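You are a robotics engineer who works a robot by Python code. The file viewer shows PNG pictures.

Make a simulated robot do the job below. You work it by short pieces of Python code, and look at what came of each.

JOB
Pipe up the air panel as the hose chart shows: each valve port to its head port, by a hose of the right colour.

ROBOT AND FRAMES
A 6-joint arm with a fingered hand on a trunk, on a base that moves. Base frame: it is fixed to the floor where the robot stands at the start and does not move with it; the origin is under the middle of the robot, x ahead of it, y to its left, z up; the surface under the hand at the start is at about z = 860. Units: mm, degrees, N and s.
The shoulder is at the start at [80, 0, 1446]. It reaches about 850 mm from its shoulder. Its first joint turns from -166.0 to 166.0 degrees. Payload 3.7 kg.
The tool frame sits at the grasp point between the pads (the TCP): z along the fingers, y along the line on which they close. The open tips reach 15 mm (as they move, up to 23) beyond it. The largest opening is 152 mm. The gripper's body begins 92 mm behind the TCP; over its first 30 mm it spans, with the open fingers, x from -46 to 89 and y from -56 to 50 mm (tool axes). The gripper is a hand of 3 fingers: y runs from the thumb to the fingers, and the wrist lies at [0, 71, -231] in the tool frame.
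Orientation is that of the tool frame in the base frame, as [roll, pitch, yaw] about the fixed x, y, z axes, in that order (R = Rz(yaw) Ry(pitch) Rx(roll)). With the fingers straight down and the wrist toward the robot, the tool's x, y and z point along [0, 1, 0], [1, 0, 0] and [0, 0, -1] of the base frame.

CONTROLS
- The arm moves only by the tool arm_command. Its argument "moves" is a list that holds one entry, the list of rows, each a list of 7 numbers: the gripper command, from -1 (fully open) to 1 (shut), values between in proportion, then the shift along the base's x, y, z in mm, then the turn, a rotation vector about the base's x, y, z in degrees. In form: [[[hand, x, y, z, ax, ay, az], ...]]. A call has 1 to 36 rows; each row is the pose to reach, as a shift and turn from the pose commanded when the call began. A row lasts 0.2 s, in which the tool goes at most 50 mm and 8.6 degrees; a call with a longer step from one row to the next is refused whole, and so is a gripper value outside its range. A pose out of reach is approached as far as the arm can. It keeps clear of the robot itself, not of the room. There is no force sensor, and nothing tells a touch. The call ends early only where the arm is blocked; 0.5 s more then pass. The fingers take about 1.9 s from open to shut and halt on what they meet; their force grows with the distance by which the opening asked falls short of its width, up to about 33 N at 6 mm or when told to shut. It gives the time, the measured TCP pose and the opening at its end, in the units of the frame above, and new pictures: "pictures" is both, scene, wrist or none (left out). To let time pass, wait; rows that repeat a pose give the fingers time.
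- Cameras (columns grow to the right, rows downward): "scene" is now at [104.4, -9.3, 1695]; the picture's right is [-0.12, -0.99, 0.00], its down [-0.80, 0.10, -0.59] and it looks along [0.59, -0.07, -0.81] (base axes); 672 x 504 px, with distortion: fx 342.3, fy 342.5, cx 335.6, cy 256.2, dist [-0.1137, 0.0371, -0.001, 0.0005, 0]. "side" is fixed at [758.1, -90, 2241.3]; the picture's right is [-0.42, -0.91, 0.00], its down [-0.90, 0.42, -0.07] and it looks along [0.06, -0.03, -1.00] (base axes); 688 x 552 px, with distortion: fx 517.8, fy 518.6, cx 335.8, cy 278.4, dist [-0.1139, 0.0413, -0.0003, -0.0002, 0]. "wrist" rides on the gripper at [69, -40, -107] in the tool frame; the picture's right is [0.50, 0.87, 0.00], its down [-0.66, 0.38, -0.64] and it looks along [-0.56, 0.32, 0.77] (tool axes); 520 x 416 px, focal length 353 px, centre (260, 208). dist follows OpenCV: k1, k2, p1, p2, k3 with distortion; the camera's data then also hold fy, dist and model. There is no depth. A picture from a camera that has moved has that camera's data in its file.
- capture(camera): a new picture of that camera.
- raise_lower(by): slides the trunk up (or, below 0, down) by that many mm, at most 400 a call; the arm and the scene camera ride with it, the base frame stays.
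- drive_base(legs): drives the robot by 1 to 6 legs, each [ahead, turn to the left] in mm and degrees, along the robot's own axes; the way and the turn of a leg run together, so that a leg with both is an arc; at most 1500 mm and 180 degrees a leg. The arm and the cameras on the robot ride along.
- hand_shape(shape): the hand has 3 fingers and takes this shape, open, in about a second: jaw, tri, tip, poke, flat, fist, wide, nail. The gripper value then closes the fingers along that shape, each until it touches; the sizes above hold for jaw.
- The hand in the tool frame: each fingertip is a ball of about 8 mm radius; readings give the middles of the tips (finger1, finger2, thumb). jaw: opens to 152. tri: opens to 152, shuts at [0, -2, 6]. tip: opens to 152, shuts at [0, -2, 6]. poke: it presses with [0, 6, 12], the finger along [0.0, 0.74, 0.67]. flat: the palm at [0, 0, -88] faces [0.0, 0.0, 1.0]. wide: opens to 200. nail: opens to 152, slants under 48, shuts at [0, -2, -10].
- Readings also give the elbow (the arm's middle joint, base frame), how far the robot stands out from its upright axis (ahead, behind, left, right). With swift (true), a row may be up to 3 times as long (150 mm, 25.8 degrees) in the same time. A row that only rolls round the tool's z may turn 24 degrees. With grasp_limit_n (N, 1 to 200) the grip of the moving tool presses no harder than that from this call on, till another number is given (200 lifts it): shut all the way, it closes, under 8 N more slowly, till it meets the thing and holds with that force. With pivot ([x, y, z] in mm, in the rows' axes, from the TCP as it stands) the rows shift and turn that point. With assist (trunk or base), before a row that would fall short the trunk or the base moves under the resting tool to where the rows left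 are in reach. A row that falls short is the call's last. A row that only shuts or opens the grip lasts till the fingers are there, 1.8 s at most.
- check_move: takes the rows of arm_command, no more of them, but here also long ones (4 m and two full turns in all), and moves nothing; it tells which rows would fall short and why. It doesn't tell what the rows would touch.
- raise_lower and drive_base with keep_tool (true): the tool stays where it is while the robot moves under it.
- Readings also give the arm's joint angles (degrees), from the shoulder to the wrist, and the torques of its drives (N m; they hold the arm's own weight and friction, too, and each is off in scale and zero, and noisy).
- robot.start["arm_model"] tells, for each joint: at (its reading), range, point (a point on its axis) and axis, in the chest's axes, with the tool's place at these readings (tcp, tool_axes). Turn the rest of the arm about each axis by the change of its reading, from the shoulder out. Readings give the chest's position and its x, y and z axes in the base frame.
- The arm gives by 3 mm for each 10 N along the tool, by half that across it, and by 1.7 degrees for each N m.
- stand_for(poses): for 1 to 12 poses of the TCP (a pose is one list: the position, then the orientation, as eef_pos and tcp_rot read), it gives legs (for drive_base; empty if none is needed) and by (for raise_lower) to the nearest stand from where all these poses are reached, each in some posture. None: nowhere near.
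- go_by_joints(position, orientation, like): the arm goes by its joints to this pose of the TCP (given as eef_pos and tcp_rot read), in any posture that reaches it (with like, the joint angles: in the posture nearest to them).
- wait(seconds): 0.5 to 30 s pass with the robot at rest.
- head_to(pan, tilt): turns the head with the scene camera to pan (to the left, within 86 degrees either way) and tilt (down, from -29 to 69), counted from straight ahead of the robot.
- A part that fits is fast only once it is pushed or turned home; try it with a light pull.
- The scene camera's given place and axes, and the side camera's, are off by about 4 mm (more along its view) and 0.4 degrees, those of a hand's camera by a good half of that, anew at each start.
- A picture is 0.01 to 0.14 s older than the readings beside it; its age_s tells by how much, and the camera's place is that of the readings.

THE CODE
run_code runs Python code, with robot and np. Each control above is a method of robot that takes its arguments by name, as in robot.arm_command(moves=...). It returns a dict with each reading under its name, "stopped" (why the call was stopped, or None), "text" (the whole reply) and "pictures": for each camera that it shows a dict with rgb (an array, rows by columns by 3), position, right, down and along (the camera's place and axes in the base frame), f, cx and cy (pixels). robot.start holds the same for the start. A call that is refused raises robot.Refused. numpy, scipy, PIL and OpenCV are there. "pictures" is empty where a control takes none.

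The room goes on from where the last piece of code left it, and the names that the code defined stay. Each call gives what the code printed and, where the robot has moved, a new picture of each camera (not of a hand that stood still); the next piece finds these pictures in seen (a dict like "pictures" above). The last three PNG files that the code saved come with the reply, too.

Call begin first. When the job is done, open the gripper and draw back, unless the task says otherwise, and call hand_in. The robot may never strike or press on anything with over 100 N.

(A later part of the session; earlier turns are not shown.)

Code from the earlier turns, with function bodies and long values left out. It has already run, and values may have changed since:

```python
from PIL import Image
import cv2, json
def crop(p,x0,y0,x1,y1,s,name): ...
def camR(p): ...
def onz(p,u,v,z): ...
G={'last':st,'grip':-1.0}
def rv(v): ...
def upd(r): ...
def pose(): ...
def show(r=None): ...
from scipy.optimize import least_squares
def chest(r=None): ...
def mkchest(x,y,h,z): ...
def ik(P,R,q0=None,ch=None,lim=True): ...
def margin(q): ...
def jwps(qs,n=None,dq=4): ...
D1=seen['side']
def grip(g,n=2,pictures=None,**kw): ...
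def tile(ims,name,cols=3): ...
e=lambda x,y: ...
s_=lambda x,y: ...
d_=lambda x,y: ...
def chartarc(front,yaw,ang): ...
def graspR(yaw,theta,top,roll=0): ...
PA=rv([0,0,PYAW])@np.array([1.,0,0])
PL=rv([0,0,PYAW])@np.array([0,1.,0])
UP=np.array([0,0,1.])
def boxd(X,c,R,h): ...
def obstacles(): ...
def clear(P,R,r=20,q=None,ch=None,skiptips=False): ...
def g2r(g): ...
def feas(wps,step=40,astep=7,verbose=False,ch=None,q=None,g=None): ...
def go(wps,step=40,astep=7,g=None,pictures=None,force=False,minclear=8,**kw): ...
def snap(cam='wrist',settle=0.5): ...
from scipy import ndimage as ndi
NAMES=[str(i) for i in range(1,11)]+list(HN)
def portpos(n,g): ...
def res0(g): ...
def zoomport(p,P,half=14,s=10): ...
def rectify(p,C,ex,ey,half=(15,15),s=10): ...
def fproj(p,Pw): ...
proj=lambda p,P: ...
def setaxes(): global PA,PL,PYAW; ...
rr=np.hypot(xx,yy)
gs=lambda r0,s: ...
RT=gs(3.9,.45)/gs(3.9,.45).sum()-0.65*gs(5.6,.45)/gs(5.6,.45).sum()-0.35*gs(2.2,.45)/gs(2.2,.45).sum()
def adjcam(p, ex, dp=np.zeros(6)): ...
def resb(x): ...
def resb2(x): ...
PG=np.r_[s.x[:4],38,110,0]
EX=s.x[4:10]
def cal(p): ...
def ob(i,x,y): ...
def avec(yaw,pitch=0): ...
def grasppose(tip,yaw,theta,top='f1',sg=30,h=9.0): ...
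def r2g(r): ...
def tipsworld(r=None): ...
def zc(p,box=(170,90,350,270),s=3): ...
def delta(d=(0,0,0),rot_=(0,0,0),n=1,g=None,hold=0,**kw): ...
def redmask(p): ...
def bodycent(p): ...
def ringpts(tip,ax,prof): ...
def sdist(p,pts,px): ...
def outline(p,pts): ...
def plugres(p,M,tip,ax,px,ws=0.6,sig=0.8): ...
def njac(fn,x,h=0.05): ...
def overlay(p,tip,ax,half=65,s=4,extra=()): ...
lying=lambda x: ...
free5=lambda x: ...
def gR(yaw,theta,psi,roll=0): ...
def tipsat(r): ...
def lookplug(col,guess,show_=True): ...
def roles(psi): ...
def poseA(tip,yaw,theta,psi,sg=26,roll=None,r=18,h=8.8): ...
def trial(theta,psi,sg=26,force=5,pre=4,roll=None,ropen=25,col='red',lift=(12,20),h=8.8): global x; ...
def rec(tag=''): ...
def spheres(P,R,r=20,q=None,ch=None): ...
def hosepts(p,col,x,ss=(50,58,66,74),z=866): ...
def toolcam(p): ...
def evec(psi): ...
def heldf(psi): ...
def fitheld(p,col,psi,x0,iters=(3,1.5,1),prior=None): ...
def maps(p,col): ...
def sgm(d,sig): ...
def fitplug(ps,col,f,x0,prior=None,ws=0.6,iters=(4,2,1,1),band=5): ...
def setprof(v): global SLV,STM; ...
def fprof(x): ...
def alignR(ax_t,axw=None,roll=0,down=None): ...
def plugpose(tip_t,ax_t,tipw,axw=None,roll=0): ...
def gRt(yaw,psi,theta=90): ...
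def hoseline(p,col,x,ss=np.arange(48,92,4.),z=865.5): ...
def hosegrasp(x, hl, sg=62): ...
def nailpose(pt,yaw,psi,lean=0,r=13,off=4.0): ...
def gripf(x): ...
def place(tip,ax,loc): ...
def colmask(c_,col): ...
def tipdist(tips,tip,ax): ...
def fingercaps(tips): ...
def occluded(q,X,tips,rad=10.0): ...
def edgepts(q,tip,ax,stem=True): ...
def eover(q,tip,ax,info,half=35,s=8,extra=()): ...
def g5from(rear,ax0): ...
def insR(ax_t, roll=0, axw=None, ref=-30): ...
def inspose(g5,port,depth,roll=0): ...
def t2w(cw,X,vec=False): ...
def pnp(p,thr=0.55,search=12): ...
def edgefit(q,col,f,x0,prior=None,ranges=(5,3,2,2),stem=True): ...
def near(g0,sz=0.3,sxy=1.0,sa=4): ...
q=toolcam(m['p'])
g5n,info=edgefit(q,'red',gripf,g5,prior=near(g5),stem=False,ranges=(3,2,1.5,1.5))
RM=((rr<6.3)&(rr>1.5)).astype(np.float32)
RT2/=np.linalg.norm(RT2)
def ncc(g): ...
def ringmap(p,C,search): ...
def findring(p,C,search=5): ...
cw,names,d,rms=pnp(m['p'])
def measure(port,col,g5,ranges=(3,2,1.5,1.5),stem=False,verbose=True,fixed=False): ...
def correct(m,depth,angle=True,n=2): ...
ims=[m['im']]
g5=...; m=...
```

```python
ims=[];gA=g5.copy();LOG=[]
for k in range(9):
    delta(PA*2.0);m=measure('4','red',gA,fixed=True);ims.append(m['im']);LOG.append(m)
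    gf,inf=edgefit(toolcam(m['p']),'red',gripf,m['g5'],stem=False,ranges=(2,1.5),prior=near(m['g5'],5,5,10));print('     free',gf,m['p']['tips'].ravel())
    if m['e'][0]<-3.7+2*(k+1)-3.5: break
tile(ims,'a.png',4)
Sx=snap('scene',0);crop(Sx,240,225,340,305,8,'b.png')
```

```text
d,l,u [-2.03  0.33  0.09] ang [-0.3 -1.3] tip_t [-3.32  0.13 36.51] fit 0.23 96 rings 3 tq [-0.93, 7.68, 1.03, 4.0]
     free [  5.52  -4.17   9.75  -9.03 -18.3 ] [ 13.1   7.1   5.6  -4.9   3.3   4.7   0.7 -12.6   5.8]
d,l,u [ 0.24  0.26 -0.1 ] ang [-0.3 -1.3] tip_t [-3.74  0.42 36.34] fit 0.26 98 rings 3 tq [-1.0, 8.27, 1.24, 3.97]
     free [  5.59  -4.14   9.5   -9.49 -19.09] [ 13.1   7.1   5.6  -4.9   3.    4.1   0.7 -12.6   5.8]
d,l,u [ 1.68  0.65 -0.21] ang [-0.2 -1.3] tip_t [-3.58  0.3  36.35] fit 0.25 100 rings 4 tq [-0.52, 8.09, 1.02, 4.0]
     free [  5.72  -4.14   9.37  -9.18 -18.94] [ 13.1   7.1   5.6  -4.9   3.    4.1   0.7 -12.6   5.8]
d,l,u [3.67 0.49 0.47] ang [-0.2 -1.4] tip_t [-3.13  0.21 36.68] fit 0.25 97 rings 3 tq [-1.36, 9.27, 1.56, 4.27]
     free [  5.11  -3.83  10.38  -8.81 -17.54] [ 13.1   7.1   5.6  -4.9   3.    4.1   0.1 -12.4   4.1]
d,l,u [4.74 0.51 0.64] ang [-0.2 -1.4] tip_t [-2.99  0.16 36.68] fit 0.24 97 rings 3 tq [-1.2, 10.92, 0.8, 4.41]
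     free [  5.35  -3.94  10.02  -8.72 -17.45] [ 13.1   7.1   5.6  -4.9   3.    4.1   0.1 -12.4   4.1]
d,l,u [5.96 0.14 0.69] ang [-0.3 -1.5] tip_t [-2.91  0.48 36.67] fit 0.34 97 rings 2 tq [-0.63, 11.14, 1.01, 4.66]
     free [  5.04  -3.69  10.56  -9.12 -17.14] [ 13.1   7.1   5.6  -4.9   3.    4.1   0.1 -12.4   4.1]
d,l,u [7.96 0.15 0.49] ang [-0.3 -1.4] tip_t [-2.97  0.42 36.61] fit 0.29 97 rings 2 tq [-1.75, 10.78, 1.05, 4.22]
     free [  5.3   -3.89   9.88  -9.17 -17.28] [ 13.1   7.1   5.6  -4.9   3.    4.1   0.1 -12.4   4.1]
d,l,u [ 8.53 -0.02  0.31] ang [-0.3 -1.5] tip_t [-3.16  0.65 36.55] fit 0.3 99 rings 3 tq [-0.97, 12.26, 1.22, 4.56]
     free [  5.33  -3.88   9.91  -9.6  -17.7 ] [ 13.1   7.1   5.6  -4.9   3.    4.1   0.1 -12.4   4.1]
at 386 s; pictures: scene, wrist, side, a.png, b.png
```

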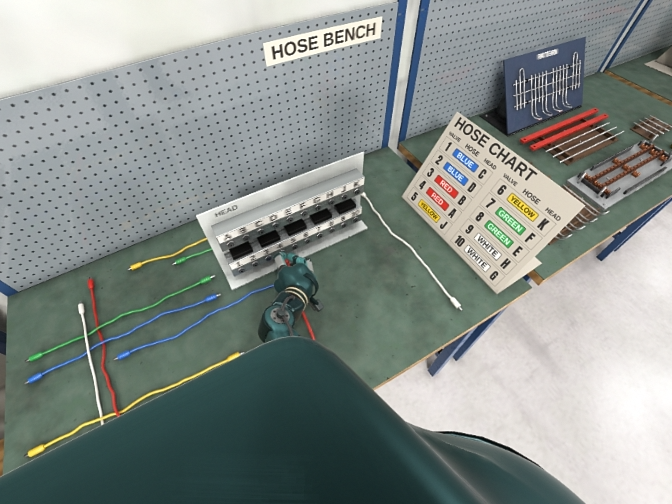

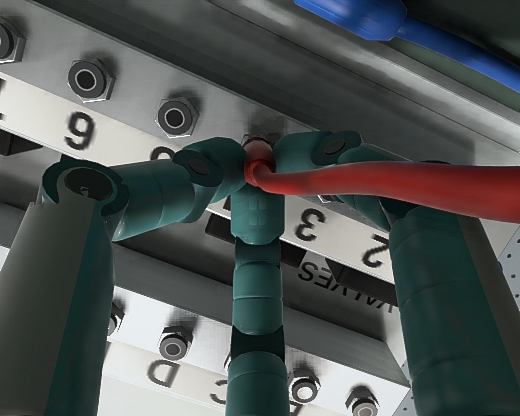

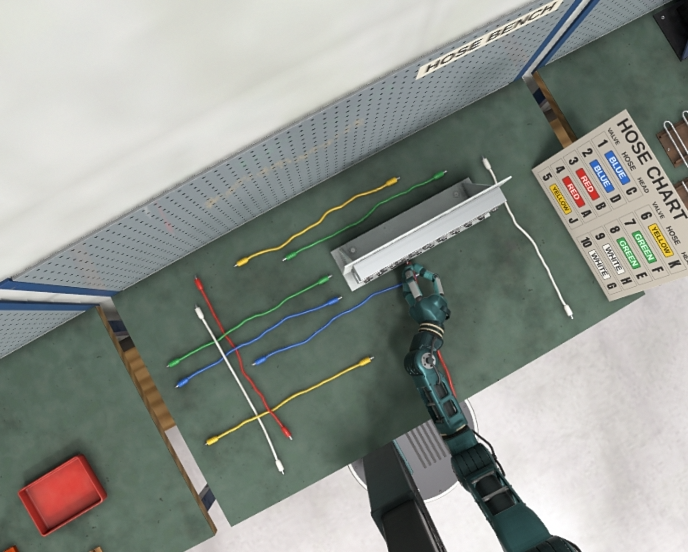

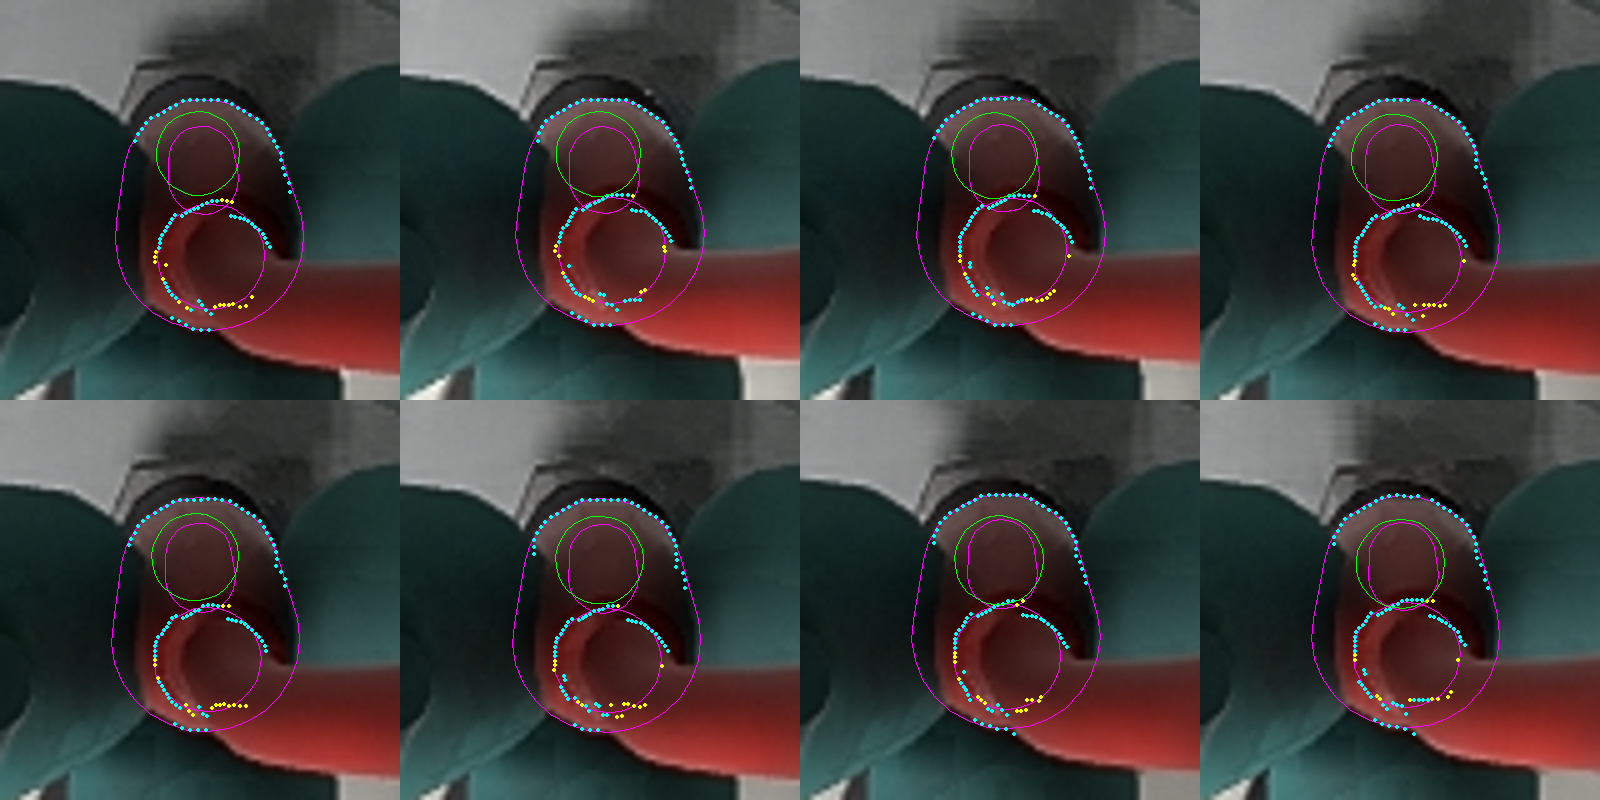

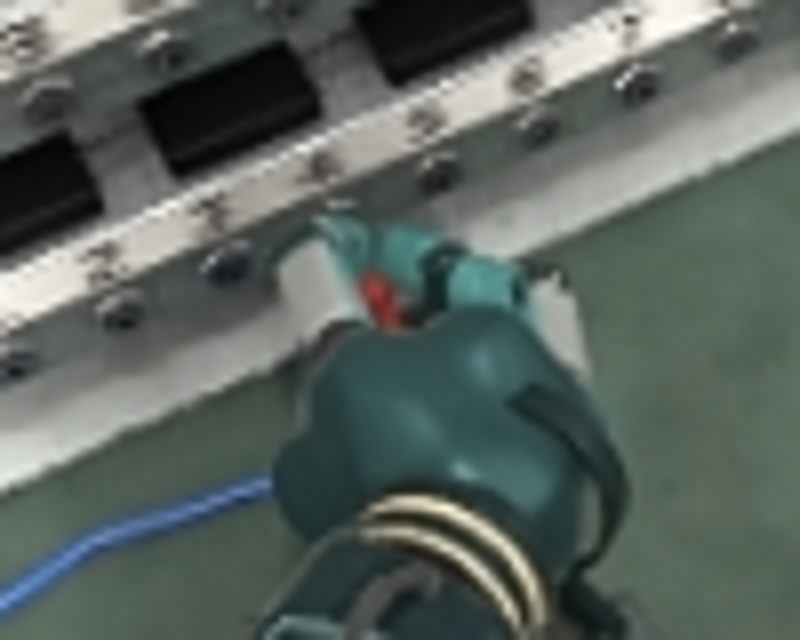

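```python
cmd=12.3;ims=[]
for k in range(5):
    delta(PA*2.0);cmd+=2;print('cmd',cmd);m=measure('4','red',gA,fixed=True);ims.append(m['im']);LOG.append(m)
    gf,inf=edgefit(toolcam(m['p']),'red',gripf,m['g5'],stem=False,ranges=(2,1.5),prior=near(m['g5'],5,5,10));print('     free',gf,m['p']['tips'].ravel())
    if cmd-m['e'][0]>8.5: break
tile(ims,'a.png',4)
```

```text
cmd 14.3
d,l,u [ 9.1  -0.39  0.04] ang [-0.2 -1.5] tip_t [-3.36  1.04 36.31] fit 0.27 97 rings 2 tq [-0.94, 12.75, 1.24, 4.9]
     free [  6.    -4.17   8.68 -10.34 -18.55] [ 13.1   7.1   5.6  -4.9   3.    4.1   0.1 -12.4   4.1]
cmd 16.3
d,l,u [ 9.79 -0.55 -0.21] ang [-0.3 -1.5] tip_t [-3.58  1.21 36.24] fit 0.3 101 rings 2 tq [-1.38, 13.6, 1.36, 4.54]
     free [  6.07  -4.24   8.3  -10.65 -18.8 ] [ 13.1   7.1   5.6  -4.9   3.    4.1   0.1 -12.4   4.1]
cmd 18.3
d,l,u [10.53 -0.49  0.11] ang [-0.4 -1.6] tip_t [-3.2   1.2  36.41] fit 0.32 100 rings 2 tq [-2.17, 14.57, 1.26, 5.34]
     free [  5.75  -3.98   8.83 -10.37 -17.85] [ 13.1   7.1   5.6  -4.9   3.    4.1   0.1 -12.4   4.1]
cmd 20.3
d,l,u [14.44 -0.47 -0.1 ] ang [-0.4 -1.6] tip_t [-3.42  0.35 36.24] fit 0.3 96 rings 3 tq [-1.61, 13.25, 0.8, 4.89]
     free [  6.93  -4.89   6.73  -9.46 -18.99] [ 13.1   7.1   5.6  -4.9   3.    4.1   0.1 -12.4   4.1]
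cmd 22.3
d,l,u [14.59 -0.55 -0.26] ang [-0.4 -1.7] tip_t [-3.18  0.44 36.36] fit 0.28 100 rings 3 tq [-2.6, 14.61, 0.79, 4.99]
     free [  6.8   -4.76   7.12  -9.56 -18.59] [ 13.1   7.1   5.6  -4.9   3.    4.1   0.1 -12.4   4.1]
at 392 s; pictures: scene, wrist, side, a.png
```

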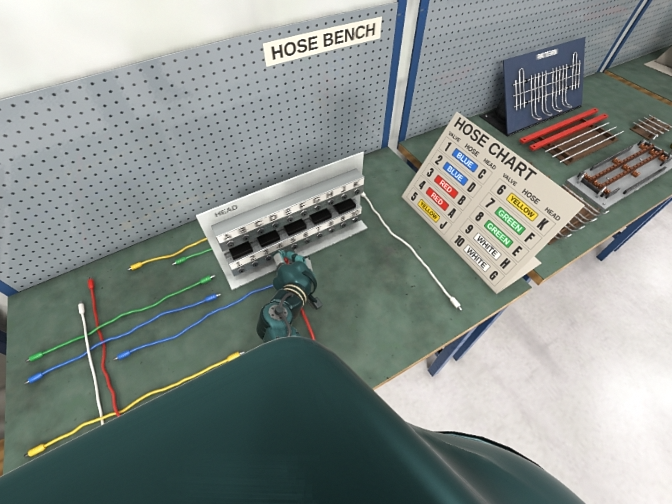

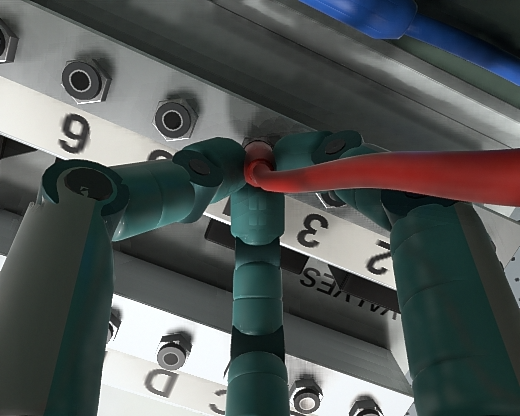

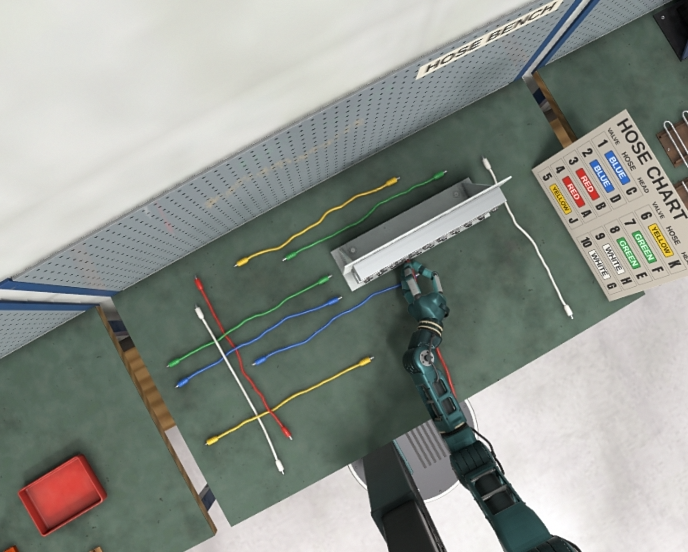

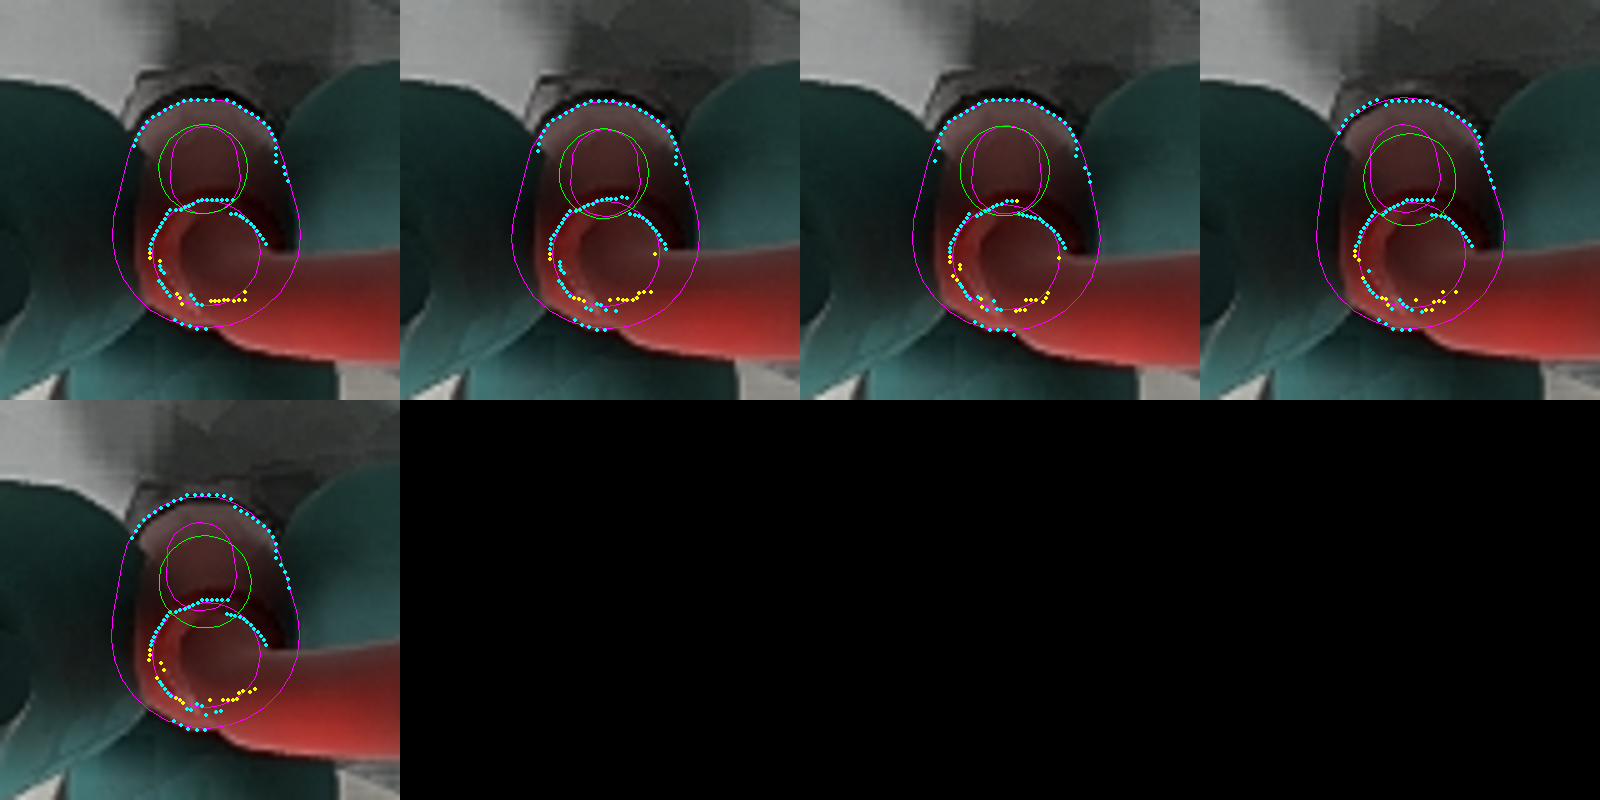

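```python
for d in (-5,-4,-2,-2,-1.5):
    delta(PA*d);cmd+=d;print('cmd',cmd);m=measure('4','red',gA,fixed=True)
```

```text
cmd 17.3
d,l,u [14.23 -0.47 -0.05] ang [-0.3 -1.4] tip_t [-3.1   0.29 36.45] fit 0.24 96 rings 3 tq [-2.29, 11.82, 1.46, 5.24]
cmd 13.3
d,l,u [13.7  -0.3  -0.02] ang [-0.2 -1.3] tip_t [-4.02  1.34 37.69] fit 0.24 90 rings 3 tq [-1.28, 8.26, 0.73, 4.33]
cmd 11.3
d,l,u [13.48 -0.23 -0.05] ang [-0.1 -1.3] tip_t [-3.59  0.99 36.48] fit 0.24 96 rings 3 tq [-0.49, 7.17, 1.23, 3.34]
cmd 9.3
d,l,u [13.26 -0.07 -0.04] ang [-0.1 -1.2] tip_t [-3.56  0.74 36.35] fit 0.26 95 rings 3 tq [-0.53, 5.68, 0.57, 2.53]
cmd 7.800000000000001
d,l,u [12.88  0.02  0.18] ang [-0.1 -1.1] tip_t [-3.3   0.51 36.49] fit 0.28 100 rings 3 tq [-0.3, 4.38, 1.08, 3.2]
at 398 s; pictures: scene, wrist, side
```

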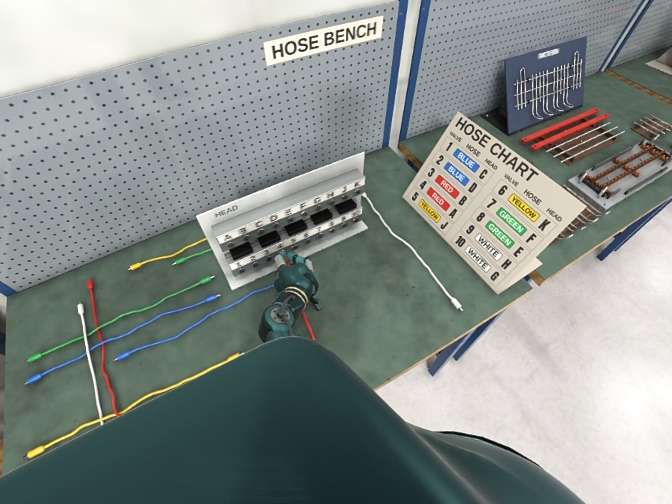

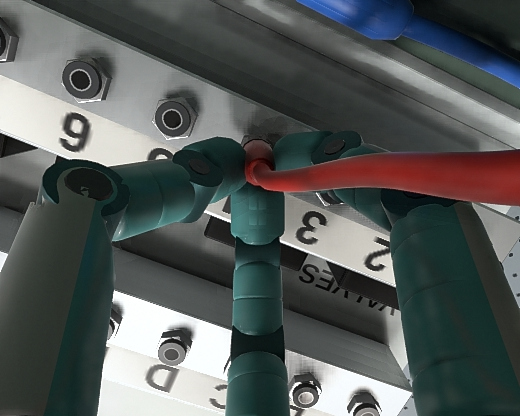

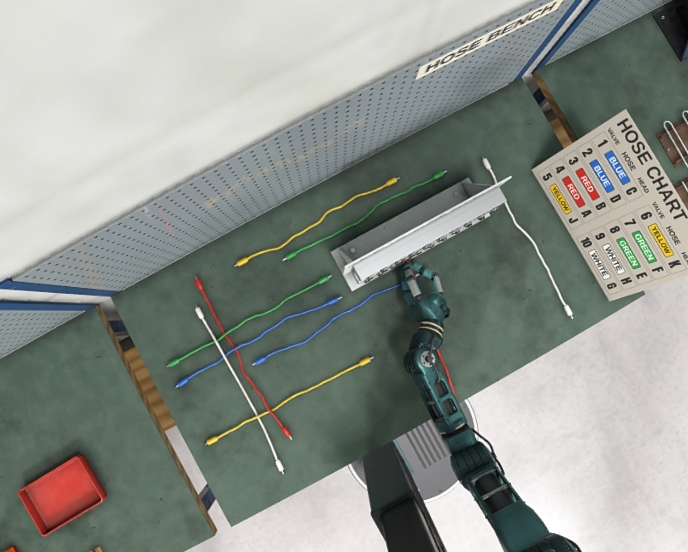

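```python
delta(PA*5.5);grip(r2g(25),3)
delta(-PA*12+UP*40,n=4);p1=snap();delta(-PA*40+UP*50,n=4);p2=snap()
cw,names,d,rms=pnp(p1);print(names,d)
seat=lambda port:(lambda x:(portpos(port,PG)+PA*x[0]+PL*x[1]+UP*x[2],rv(UP*x[3]-PL*x[4])@PA))
cw['held']=False
xs,info=edgefit(cw,'red',seat('4'),[12,0,0,0,0],stem=False,prior=lambda x:np.array([0,x[1]/.2,x[2]/.2,x[3]/1,x[4]/1]));print(xs,info['rms'],info['n'])
tile([p1['rgb'],p2['rgb'],eover(cw,*seat('4')(xs),info,half=40,s=5)],'a.png',3)
```

```text
['1', '2', '3', '5', 'A', 'B', 'D', 'E'] [ 0.01  3.75  1.25  0.01  0.04 -0.01]
[10.04  0.18 -0.12  0.39 -0.33] 0.34562984064443786 129
at 404 s; pictures: scene, wrist, side, a.png
```

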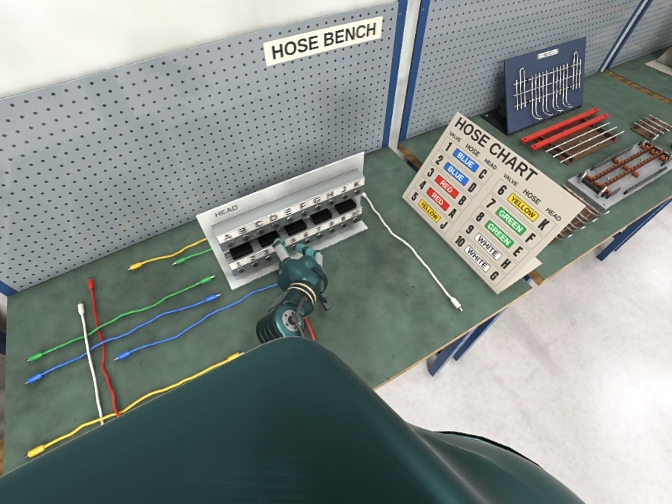

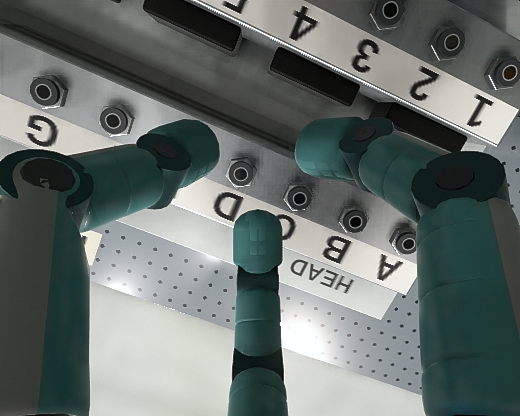

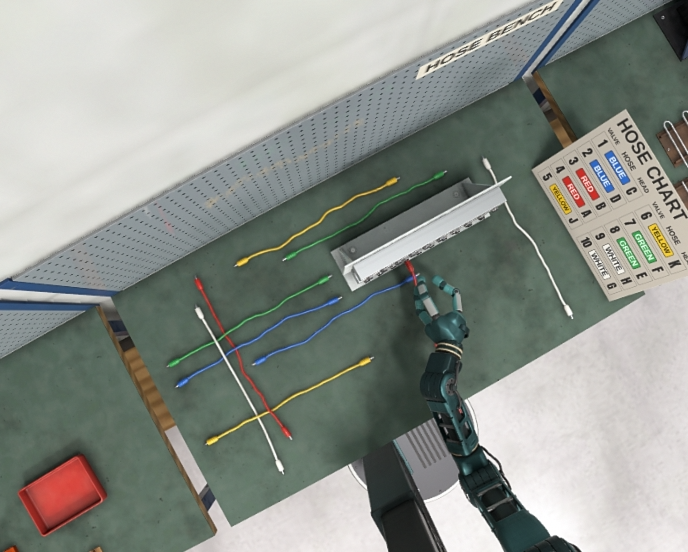

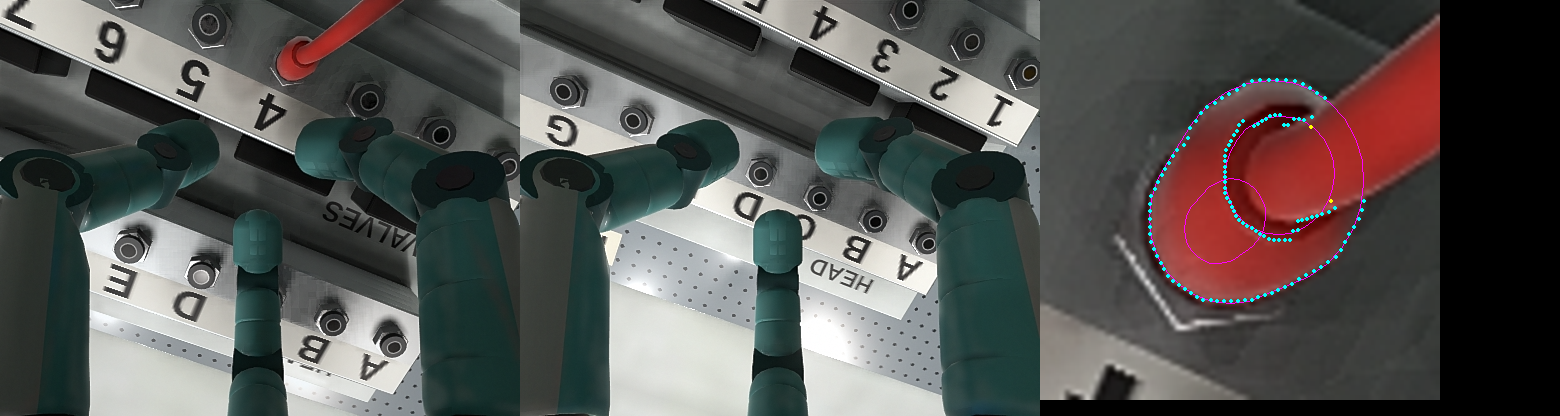

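```python
G['railx']=192.
def railx(y): return G['railx']+0.061*(-y-30)
def railch(y,cz=None): return mkchest(railx(y),y,-86.5,cz or G['last']['chest position'][2])
def railto(y):
    bx,by,h=G['last']['robot x, y, heading']
    if abs(by-y)<15: return
    d=np.array([railx(y)-bx,y-by]);L=np.linalg.norm(d);hd=np.degrees(np.arctan2(d[1],d[0]))
    if d[1]>0: hd-=180;L=-L
    hd=np.clip(hd,-86.5-4,-86.5+4)
    legs=([[0,float(hd-h)]] if abs(hd-h)>1.0 else [])+[[float(L),0]]
    r=upd(robot.drive_base(legs=legs))
    if r['stopped']: raise Exception('drive stopped')
def trunkto(cz):
    d=cz-G['last']['chest position'][2]
    if abs(d)>10: upd(robot.raise_lower(by=float(d)))
def quality(q): return min(margin(q),q[3]-5,(q[3]-5)*.6+3)
def bestq(P,R,ch,seeds=None):
    best=None
    for s_ in seeds or ([-90,20,0,80,-30,-80,-100],[-90,20,0,80,0,-70,-160],[-90,20,0,80,30,-80,100],[-90,20,0,80,0,-80,0]):
        q,e_=ik(P,R,s_,ch)
        if e_<1 and q[5]<0 and (best is None or quality(q)>quality(best)): best=q
    return best
def standsearch(poses,ys,czs=(1475,1395,1320,1250)):
    out=[]
    for y in ys:
        for cz in czs:
            ch=railch(y,cz);qs=[bestq(P,R,ch) for P,R in poses]
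            if all(q is not None for q in qs):
                cl=min(clear(P+[0,0,30],R,20,q,ch)[0] for (P,R),q in zip(poses,qs))
                if cl>10: out.append((round(min(quality(q) for q in qs),1),y,cz,qs[0].round().tolist()))
    return sorted(out,reverse=True)[:4]
print(onz(D1,252,364.5,867),onz(D1,264,359,867))
x=np.array([726,170,94.])
Pg,Rg,_=poseA(x,x[2],90,180,sg=42)
for o_ in standsearch([(Pg,Rg),(Pg+[0,0,60],Rg)],range(-150,101,50)): print(o_)
```

```text
[726.44 169.3  867.  ] [726.32 134.23 867.  ]
(np.float64(24.9), -150, 1250, [-125.0, 58.0, 0.0, 42.0, -23.0, -66.0, -143.0])
(np.float64(22.3), -100, 1320, [-120.0, 49.0, 0.0, 45.0, -22.0, -60.0, -145.0])
(np.float64(20.6), -50, 1395, [-115.0, 45.0, 0.0, 36.0, -22.0, -46.0, -145.0])
(np.float64(18.5), -100, 1250, [-120.0, 50.0, 0.0, 58.0, -20.0, -73.0, -150.0])
at 404 s; pictures: none, as the robot has not moved
```

```python
def transit(P,R,g=None,qt=None,minclear=30,dq=5):
    if qt is None: qt=bestq(P,R,chest())
    if qt is None: raise Exception('no ik')
    q0=np.array(G['last']['joint angles'],float);c0=min(minclear,clear(*pose(),g2r(G['grip'] if g is None else g),q0)[0]-3,clear(P,R,g2r(G['grip'] if g is None else g),qt)[0]-3)
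    for lift in ((0,0,0),(8,5,0),(12,15,0),(10,30,0),(20,30,0)):
        qm=(q0+qt)/2;qm[1]+=lift[0];qm[3]=min(140,qm[3]+lift[1])
        w=jwps([qm,qt],dq=dq);w[-1]=(np.array(P,float),R);f=feas(w,45,8,g=g)
        if f['err']<3 and f['clear'][0]>=c0 and f['maxjump']<40: return go(w,step=45,astep=8,g=g,minclear=c0)
    raise Exception('no path %s'%f)
go([(pose()[0]+[-60,0,90],None)])
railto(-100);trunkto(1320);show()
transit(Pg+[0,0,45],Rg,g=r2g(34));show()
x,p=lookplug('blue',x);hl=hoseline(p,'blue',x);pt,yw=hosegrasp(x,hl,56);print(pt,yw)
Image.fromarray(overlay(p,*lying(x),extra=[hl])).save('a.png')
```

```text
t 408.5 pos [666.0, -233.0, 1036.4] rot [168.0, 68.1, 166.2] w 34.6 q [-86.8, -0.4, 0.0, 131.9, -46.4, -75.1, -65.7] base [193.0, -98.5, -82.9] chestz 1320.1
t 413.0 pos [724.6, 127.1, 919.2] rot [-179.8, -0.4, -85.7] w 52.6 q [-116.4, 48.4, 0.0, 55.7, -20.1, -69.0, -149.4] base [193.0, -98.5, -82.9] chestz 1320.2
plug [725.56 168.34  94.02] 0.087
[729.92 112.52 865.5 ] 93.65300616305704
at 413 s; pictures: scene, wrist, side, a.png
```

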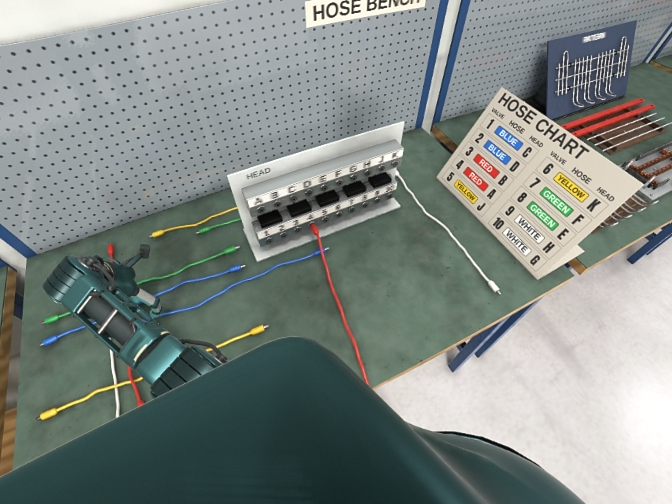

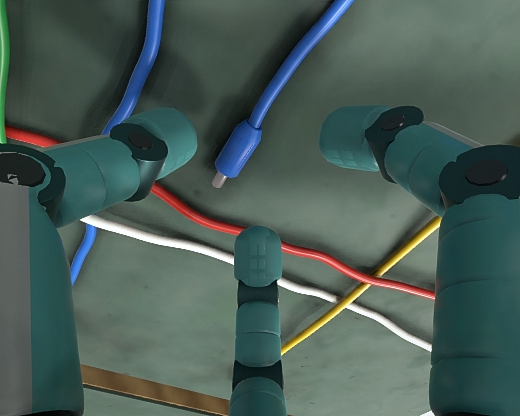

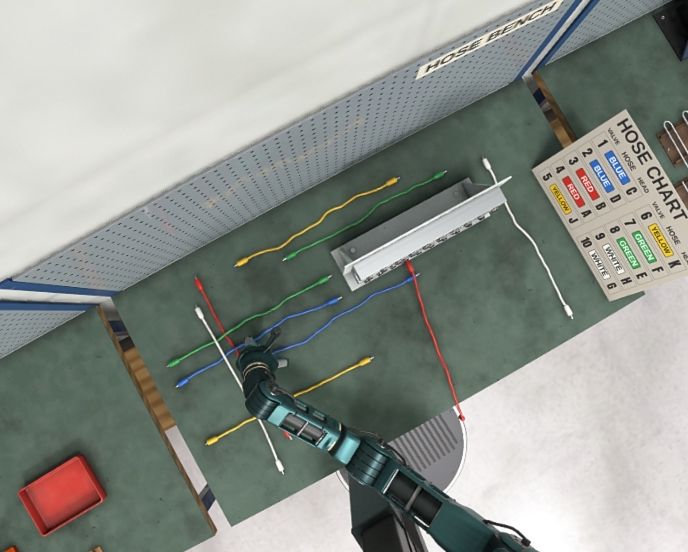

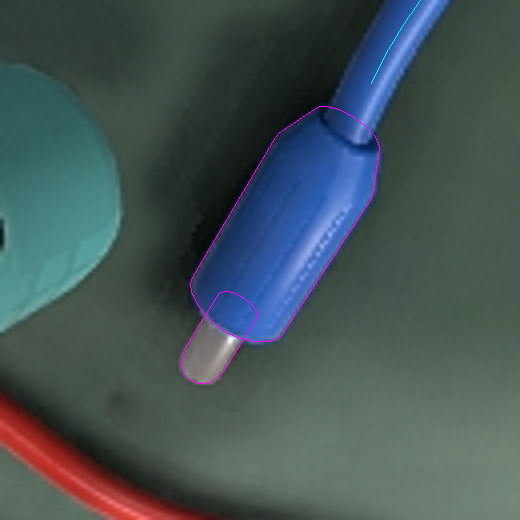

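```python
import inspect
ps=snap('side');pc=snap('scene',0);pw=snap('wrist',0)
crop(ps,0,0,688,552,2,'a.png');crop(pc,0,0,672,504,2,'b.png');crop(pw,0,0,520,416,2,'c.png')
```

```text
at 414 s; pictures: scene, wrist, side, a.png, b.png, c.png
```

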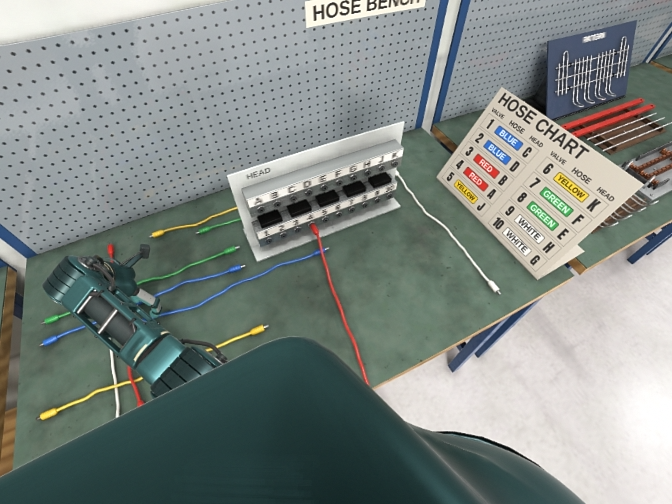

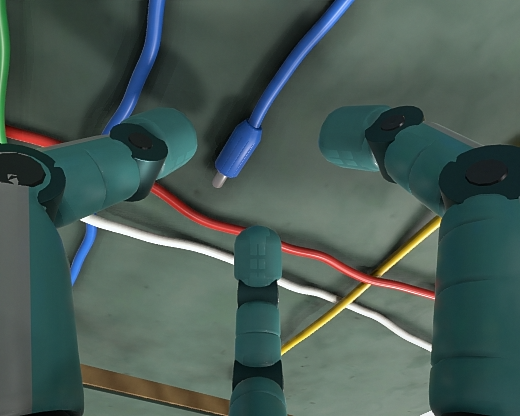

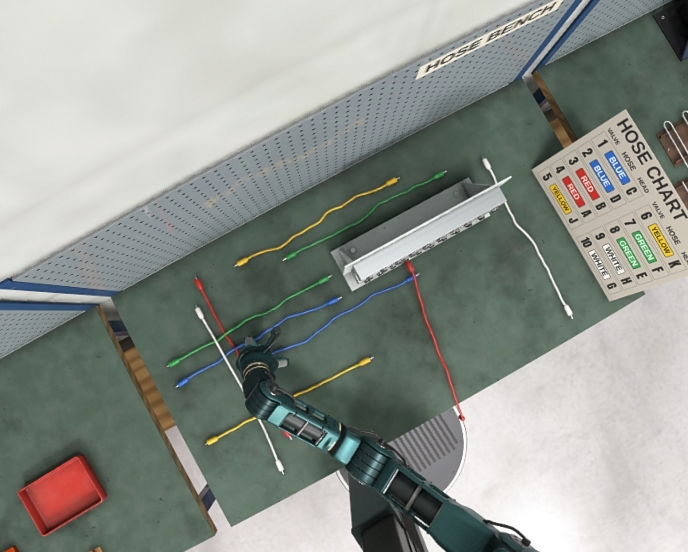

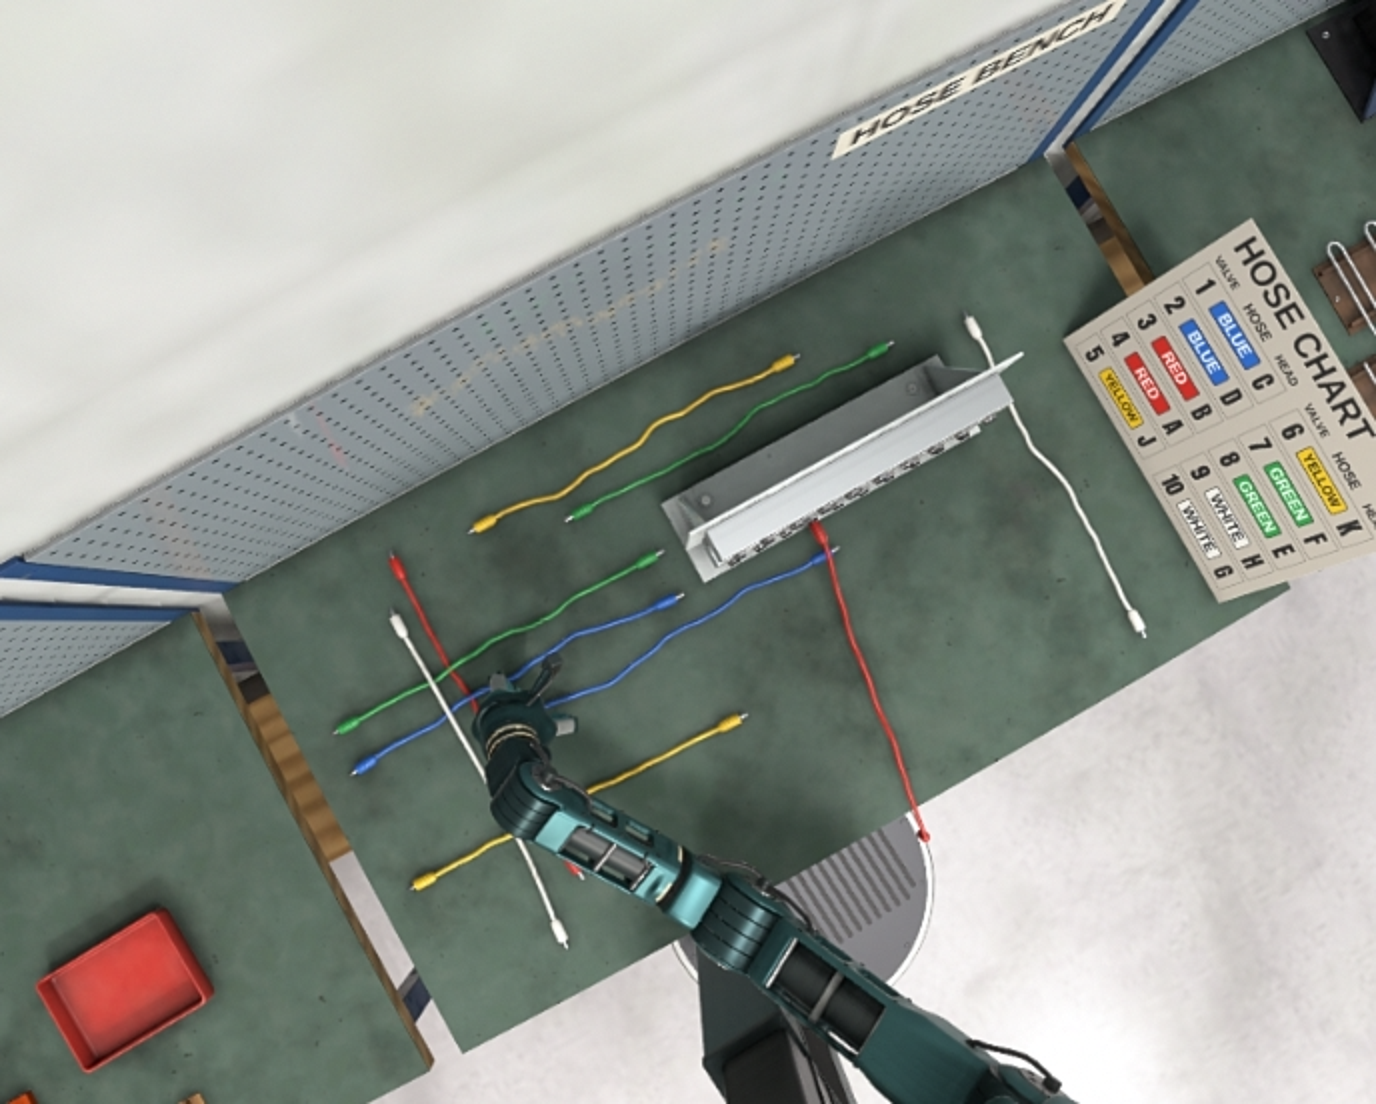

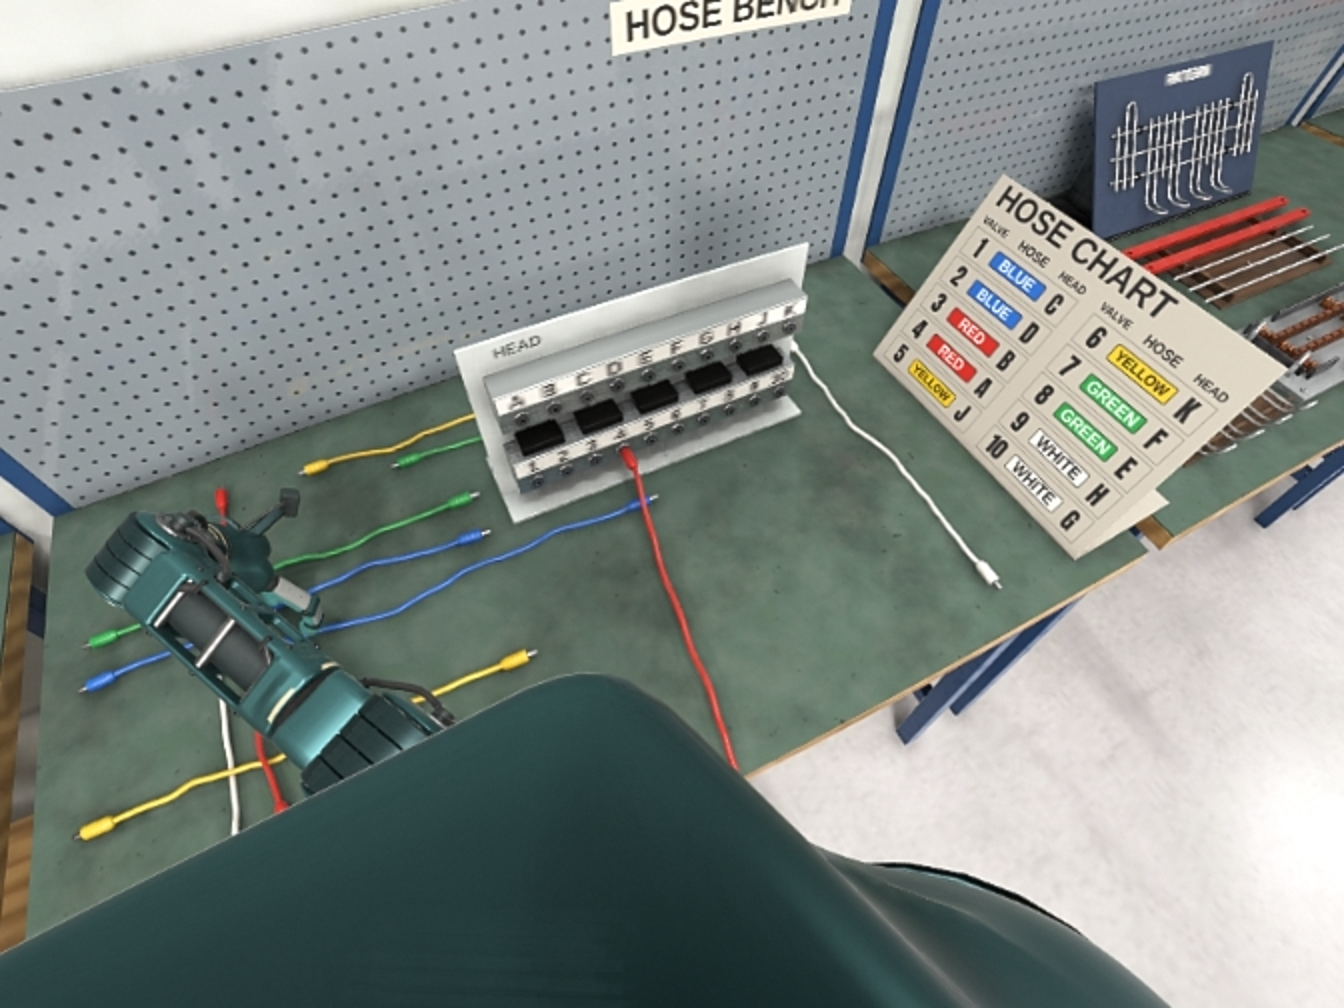

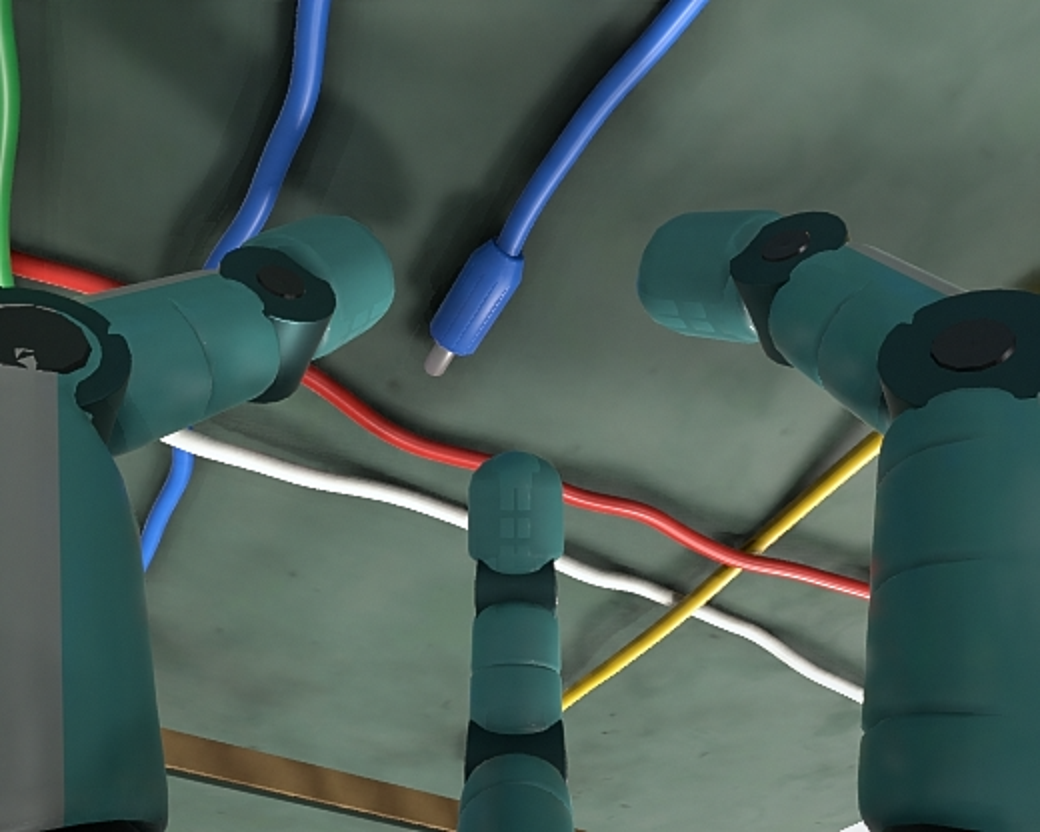

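```python
C=trial(90,180,sg=50,force=5,pre=5,col='blue',lift=(12,20,25))
```

```text
plug [726.65 168.25  93.93] 0.075
[725.59 118.06 874.8 ] [726.4 118.4 875.7] [ 21.7  12.5   5.7 -21.   12.    6.7  -0.2 -25.    6.1] [869.92 868.99 869.69]
[727.  117.8 878.3] 5.2 [  9.9   5.4   8.7 -16.    9.1   6.6   0.2 -12.5   8. ] [869.53 871.63 870.43]
[726.4 118.5 881.4] 5.0 [ 10.1   5.4   7.  -13.1   7.8   5.4   0.8 -10.9   7.6]
[726.5 118.3 902.4] 5.0 [ 10.1   5.4   7.  -13.1   7.8   5.4   0.8 -10.9   7.6]
[726.3 118.3 927. ] 5.0 [ 10.1   5.4   7.  -13.1   7.8   5.4   0.8 -10.9   7.6]
at 426 s; pictures: scene, wrist, side, a.png
```

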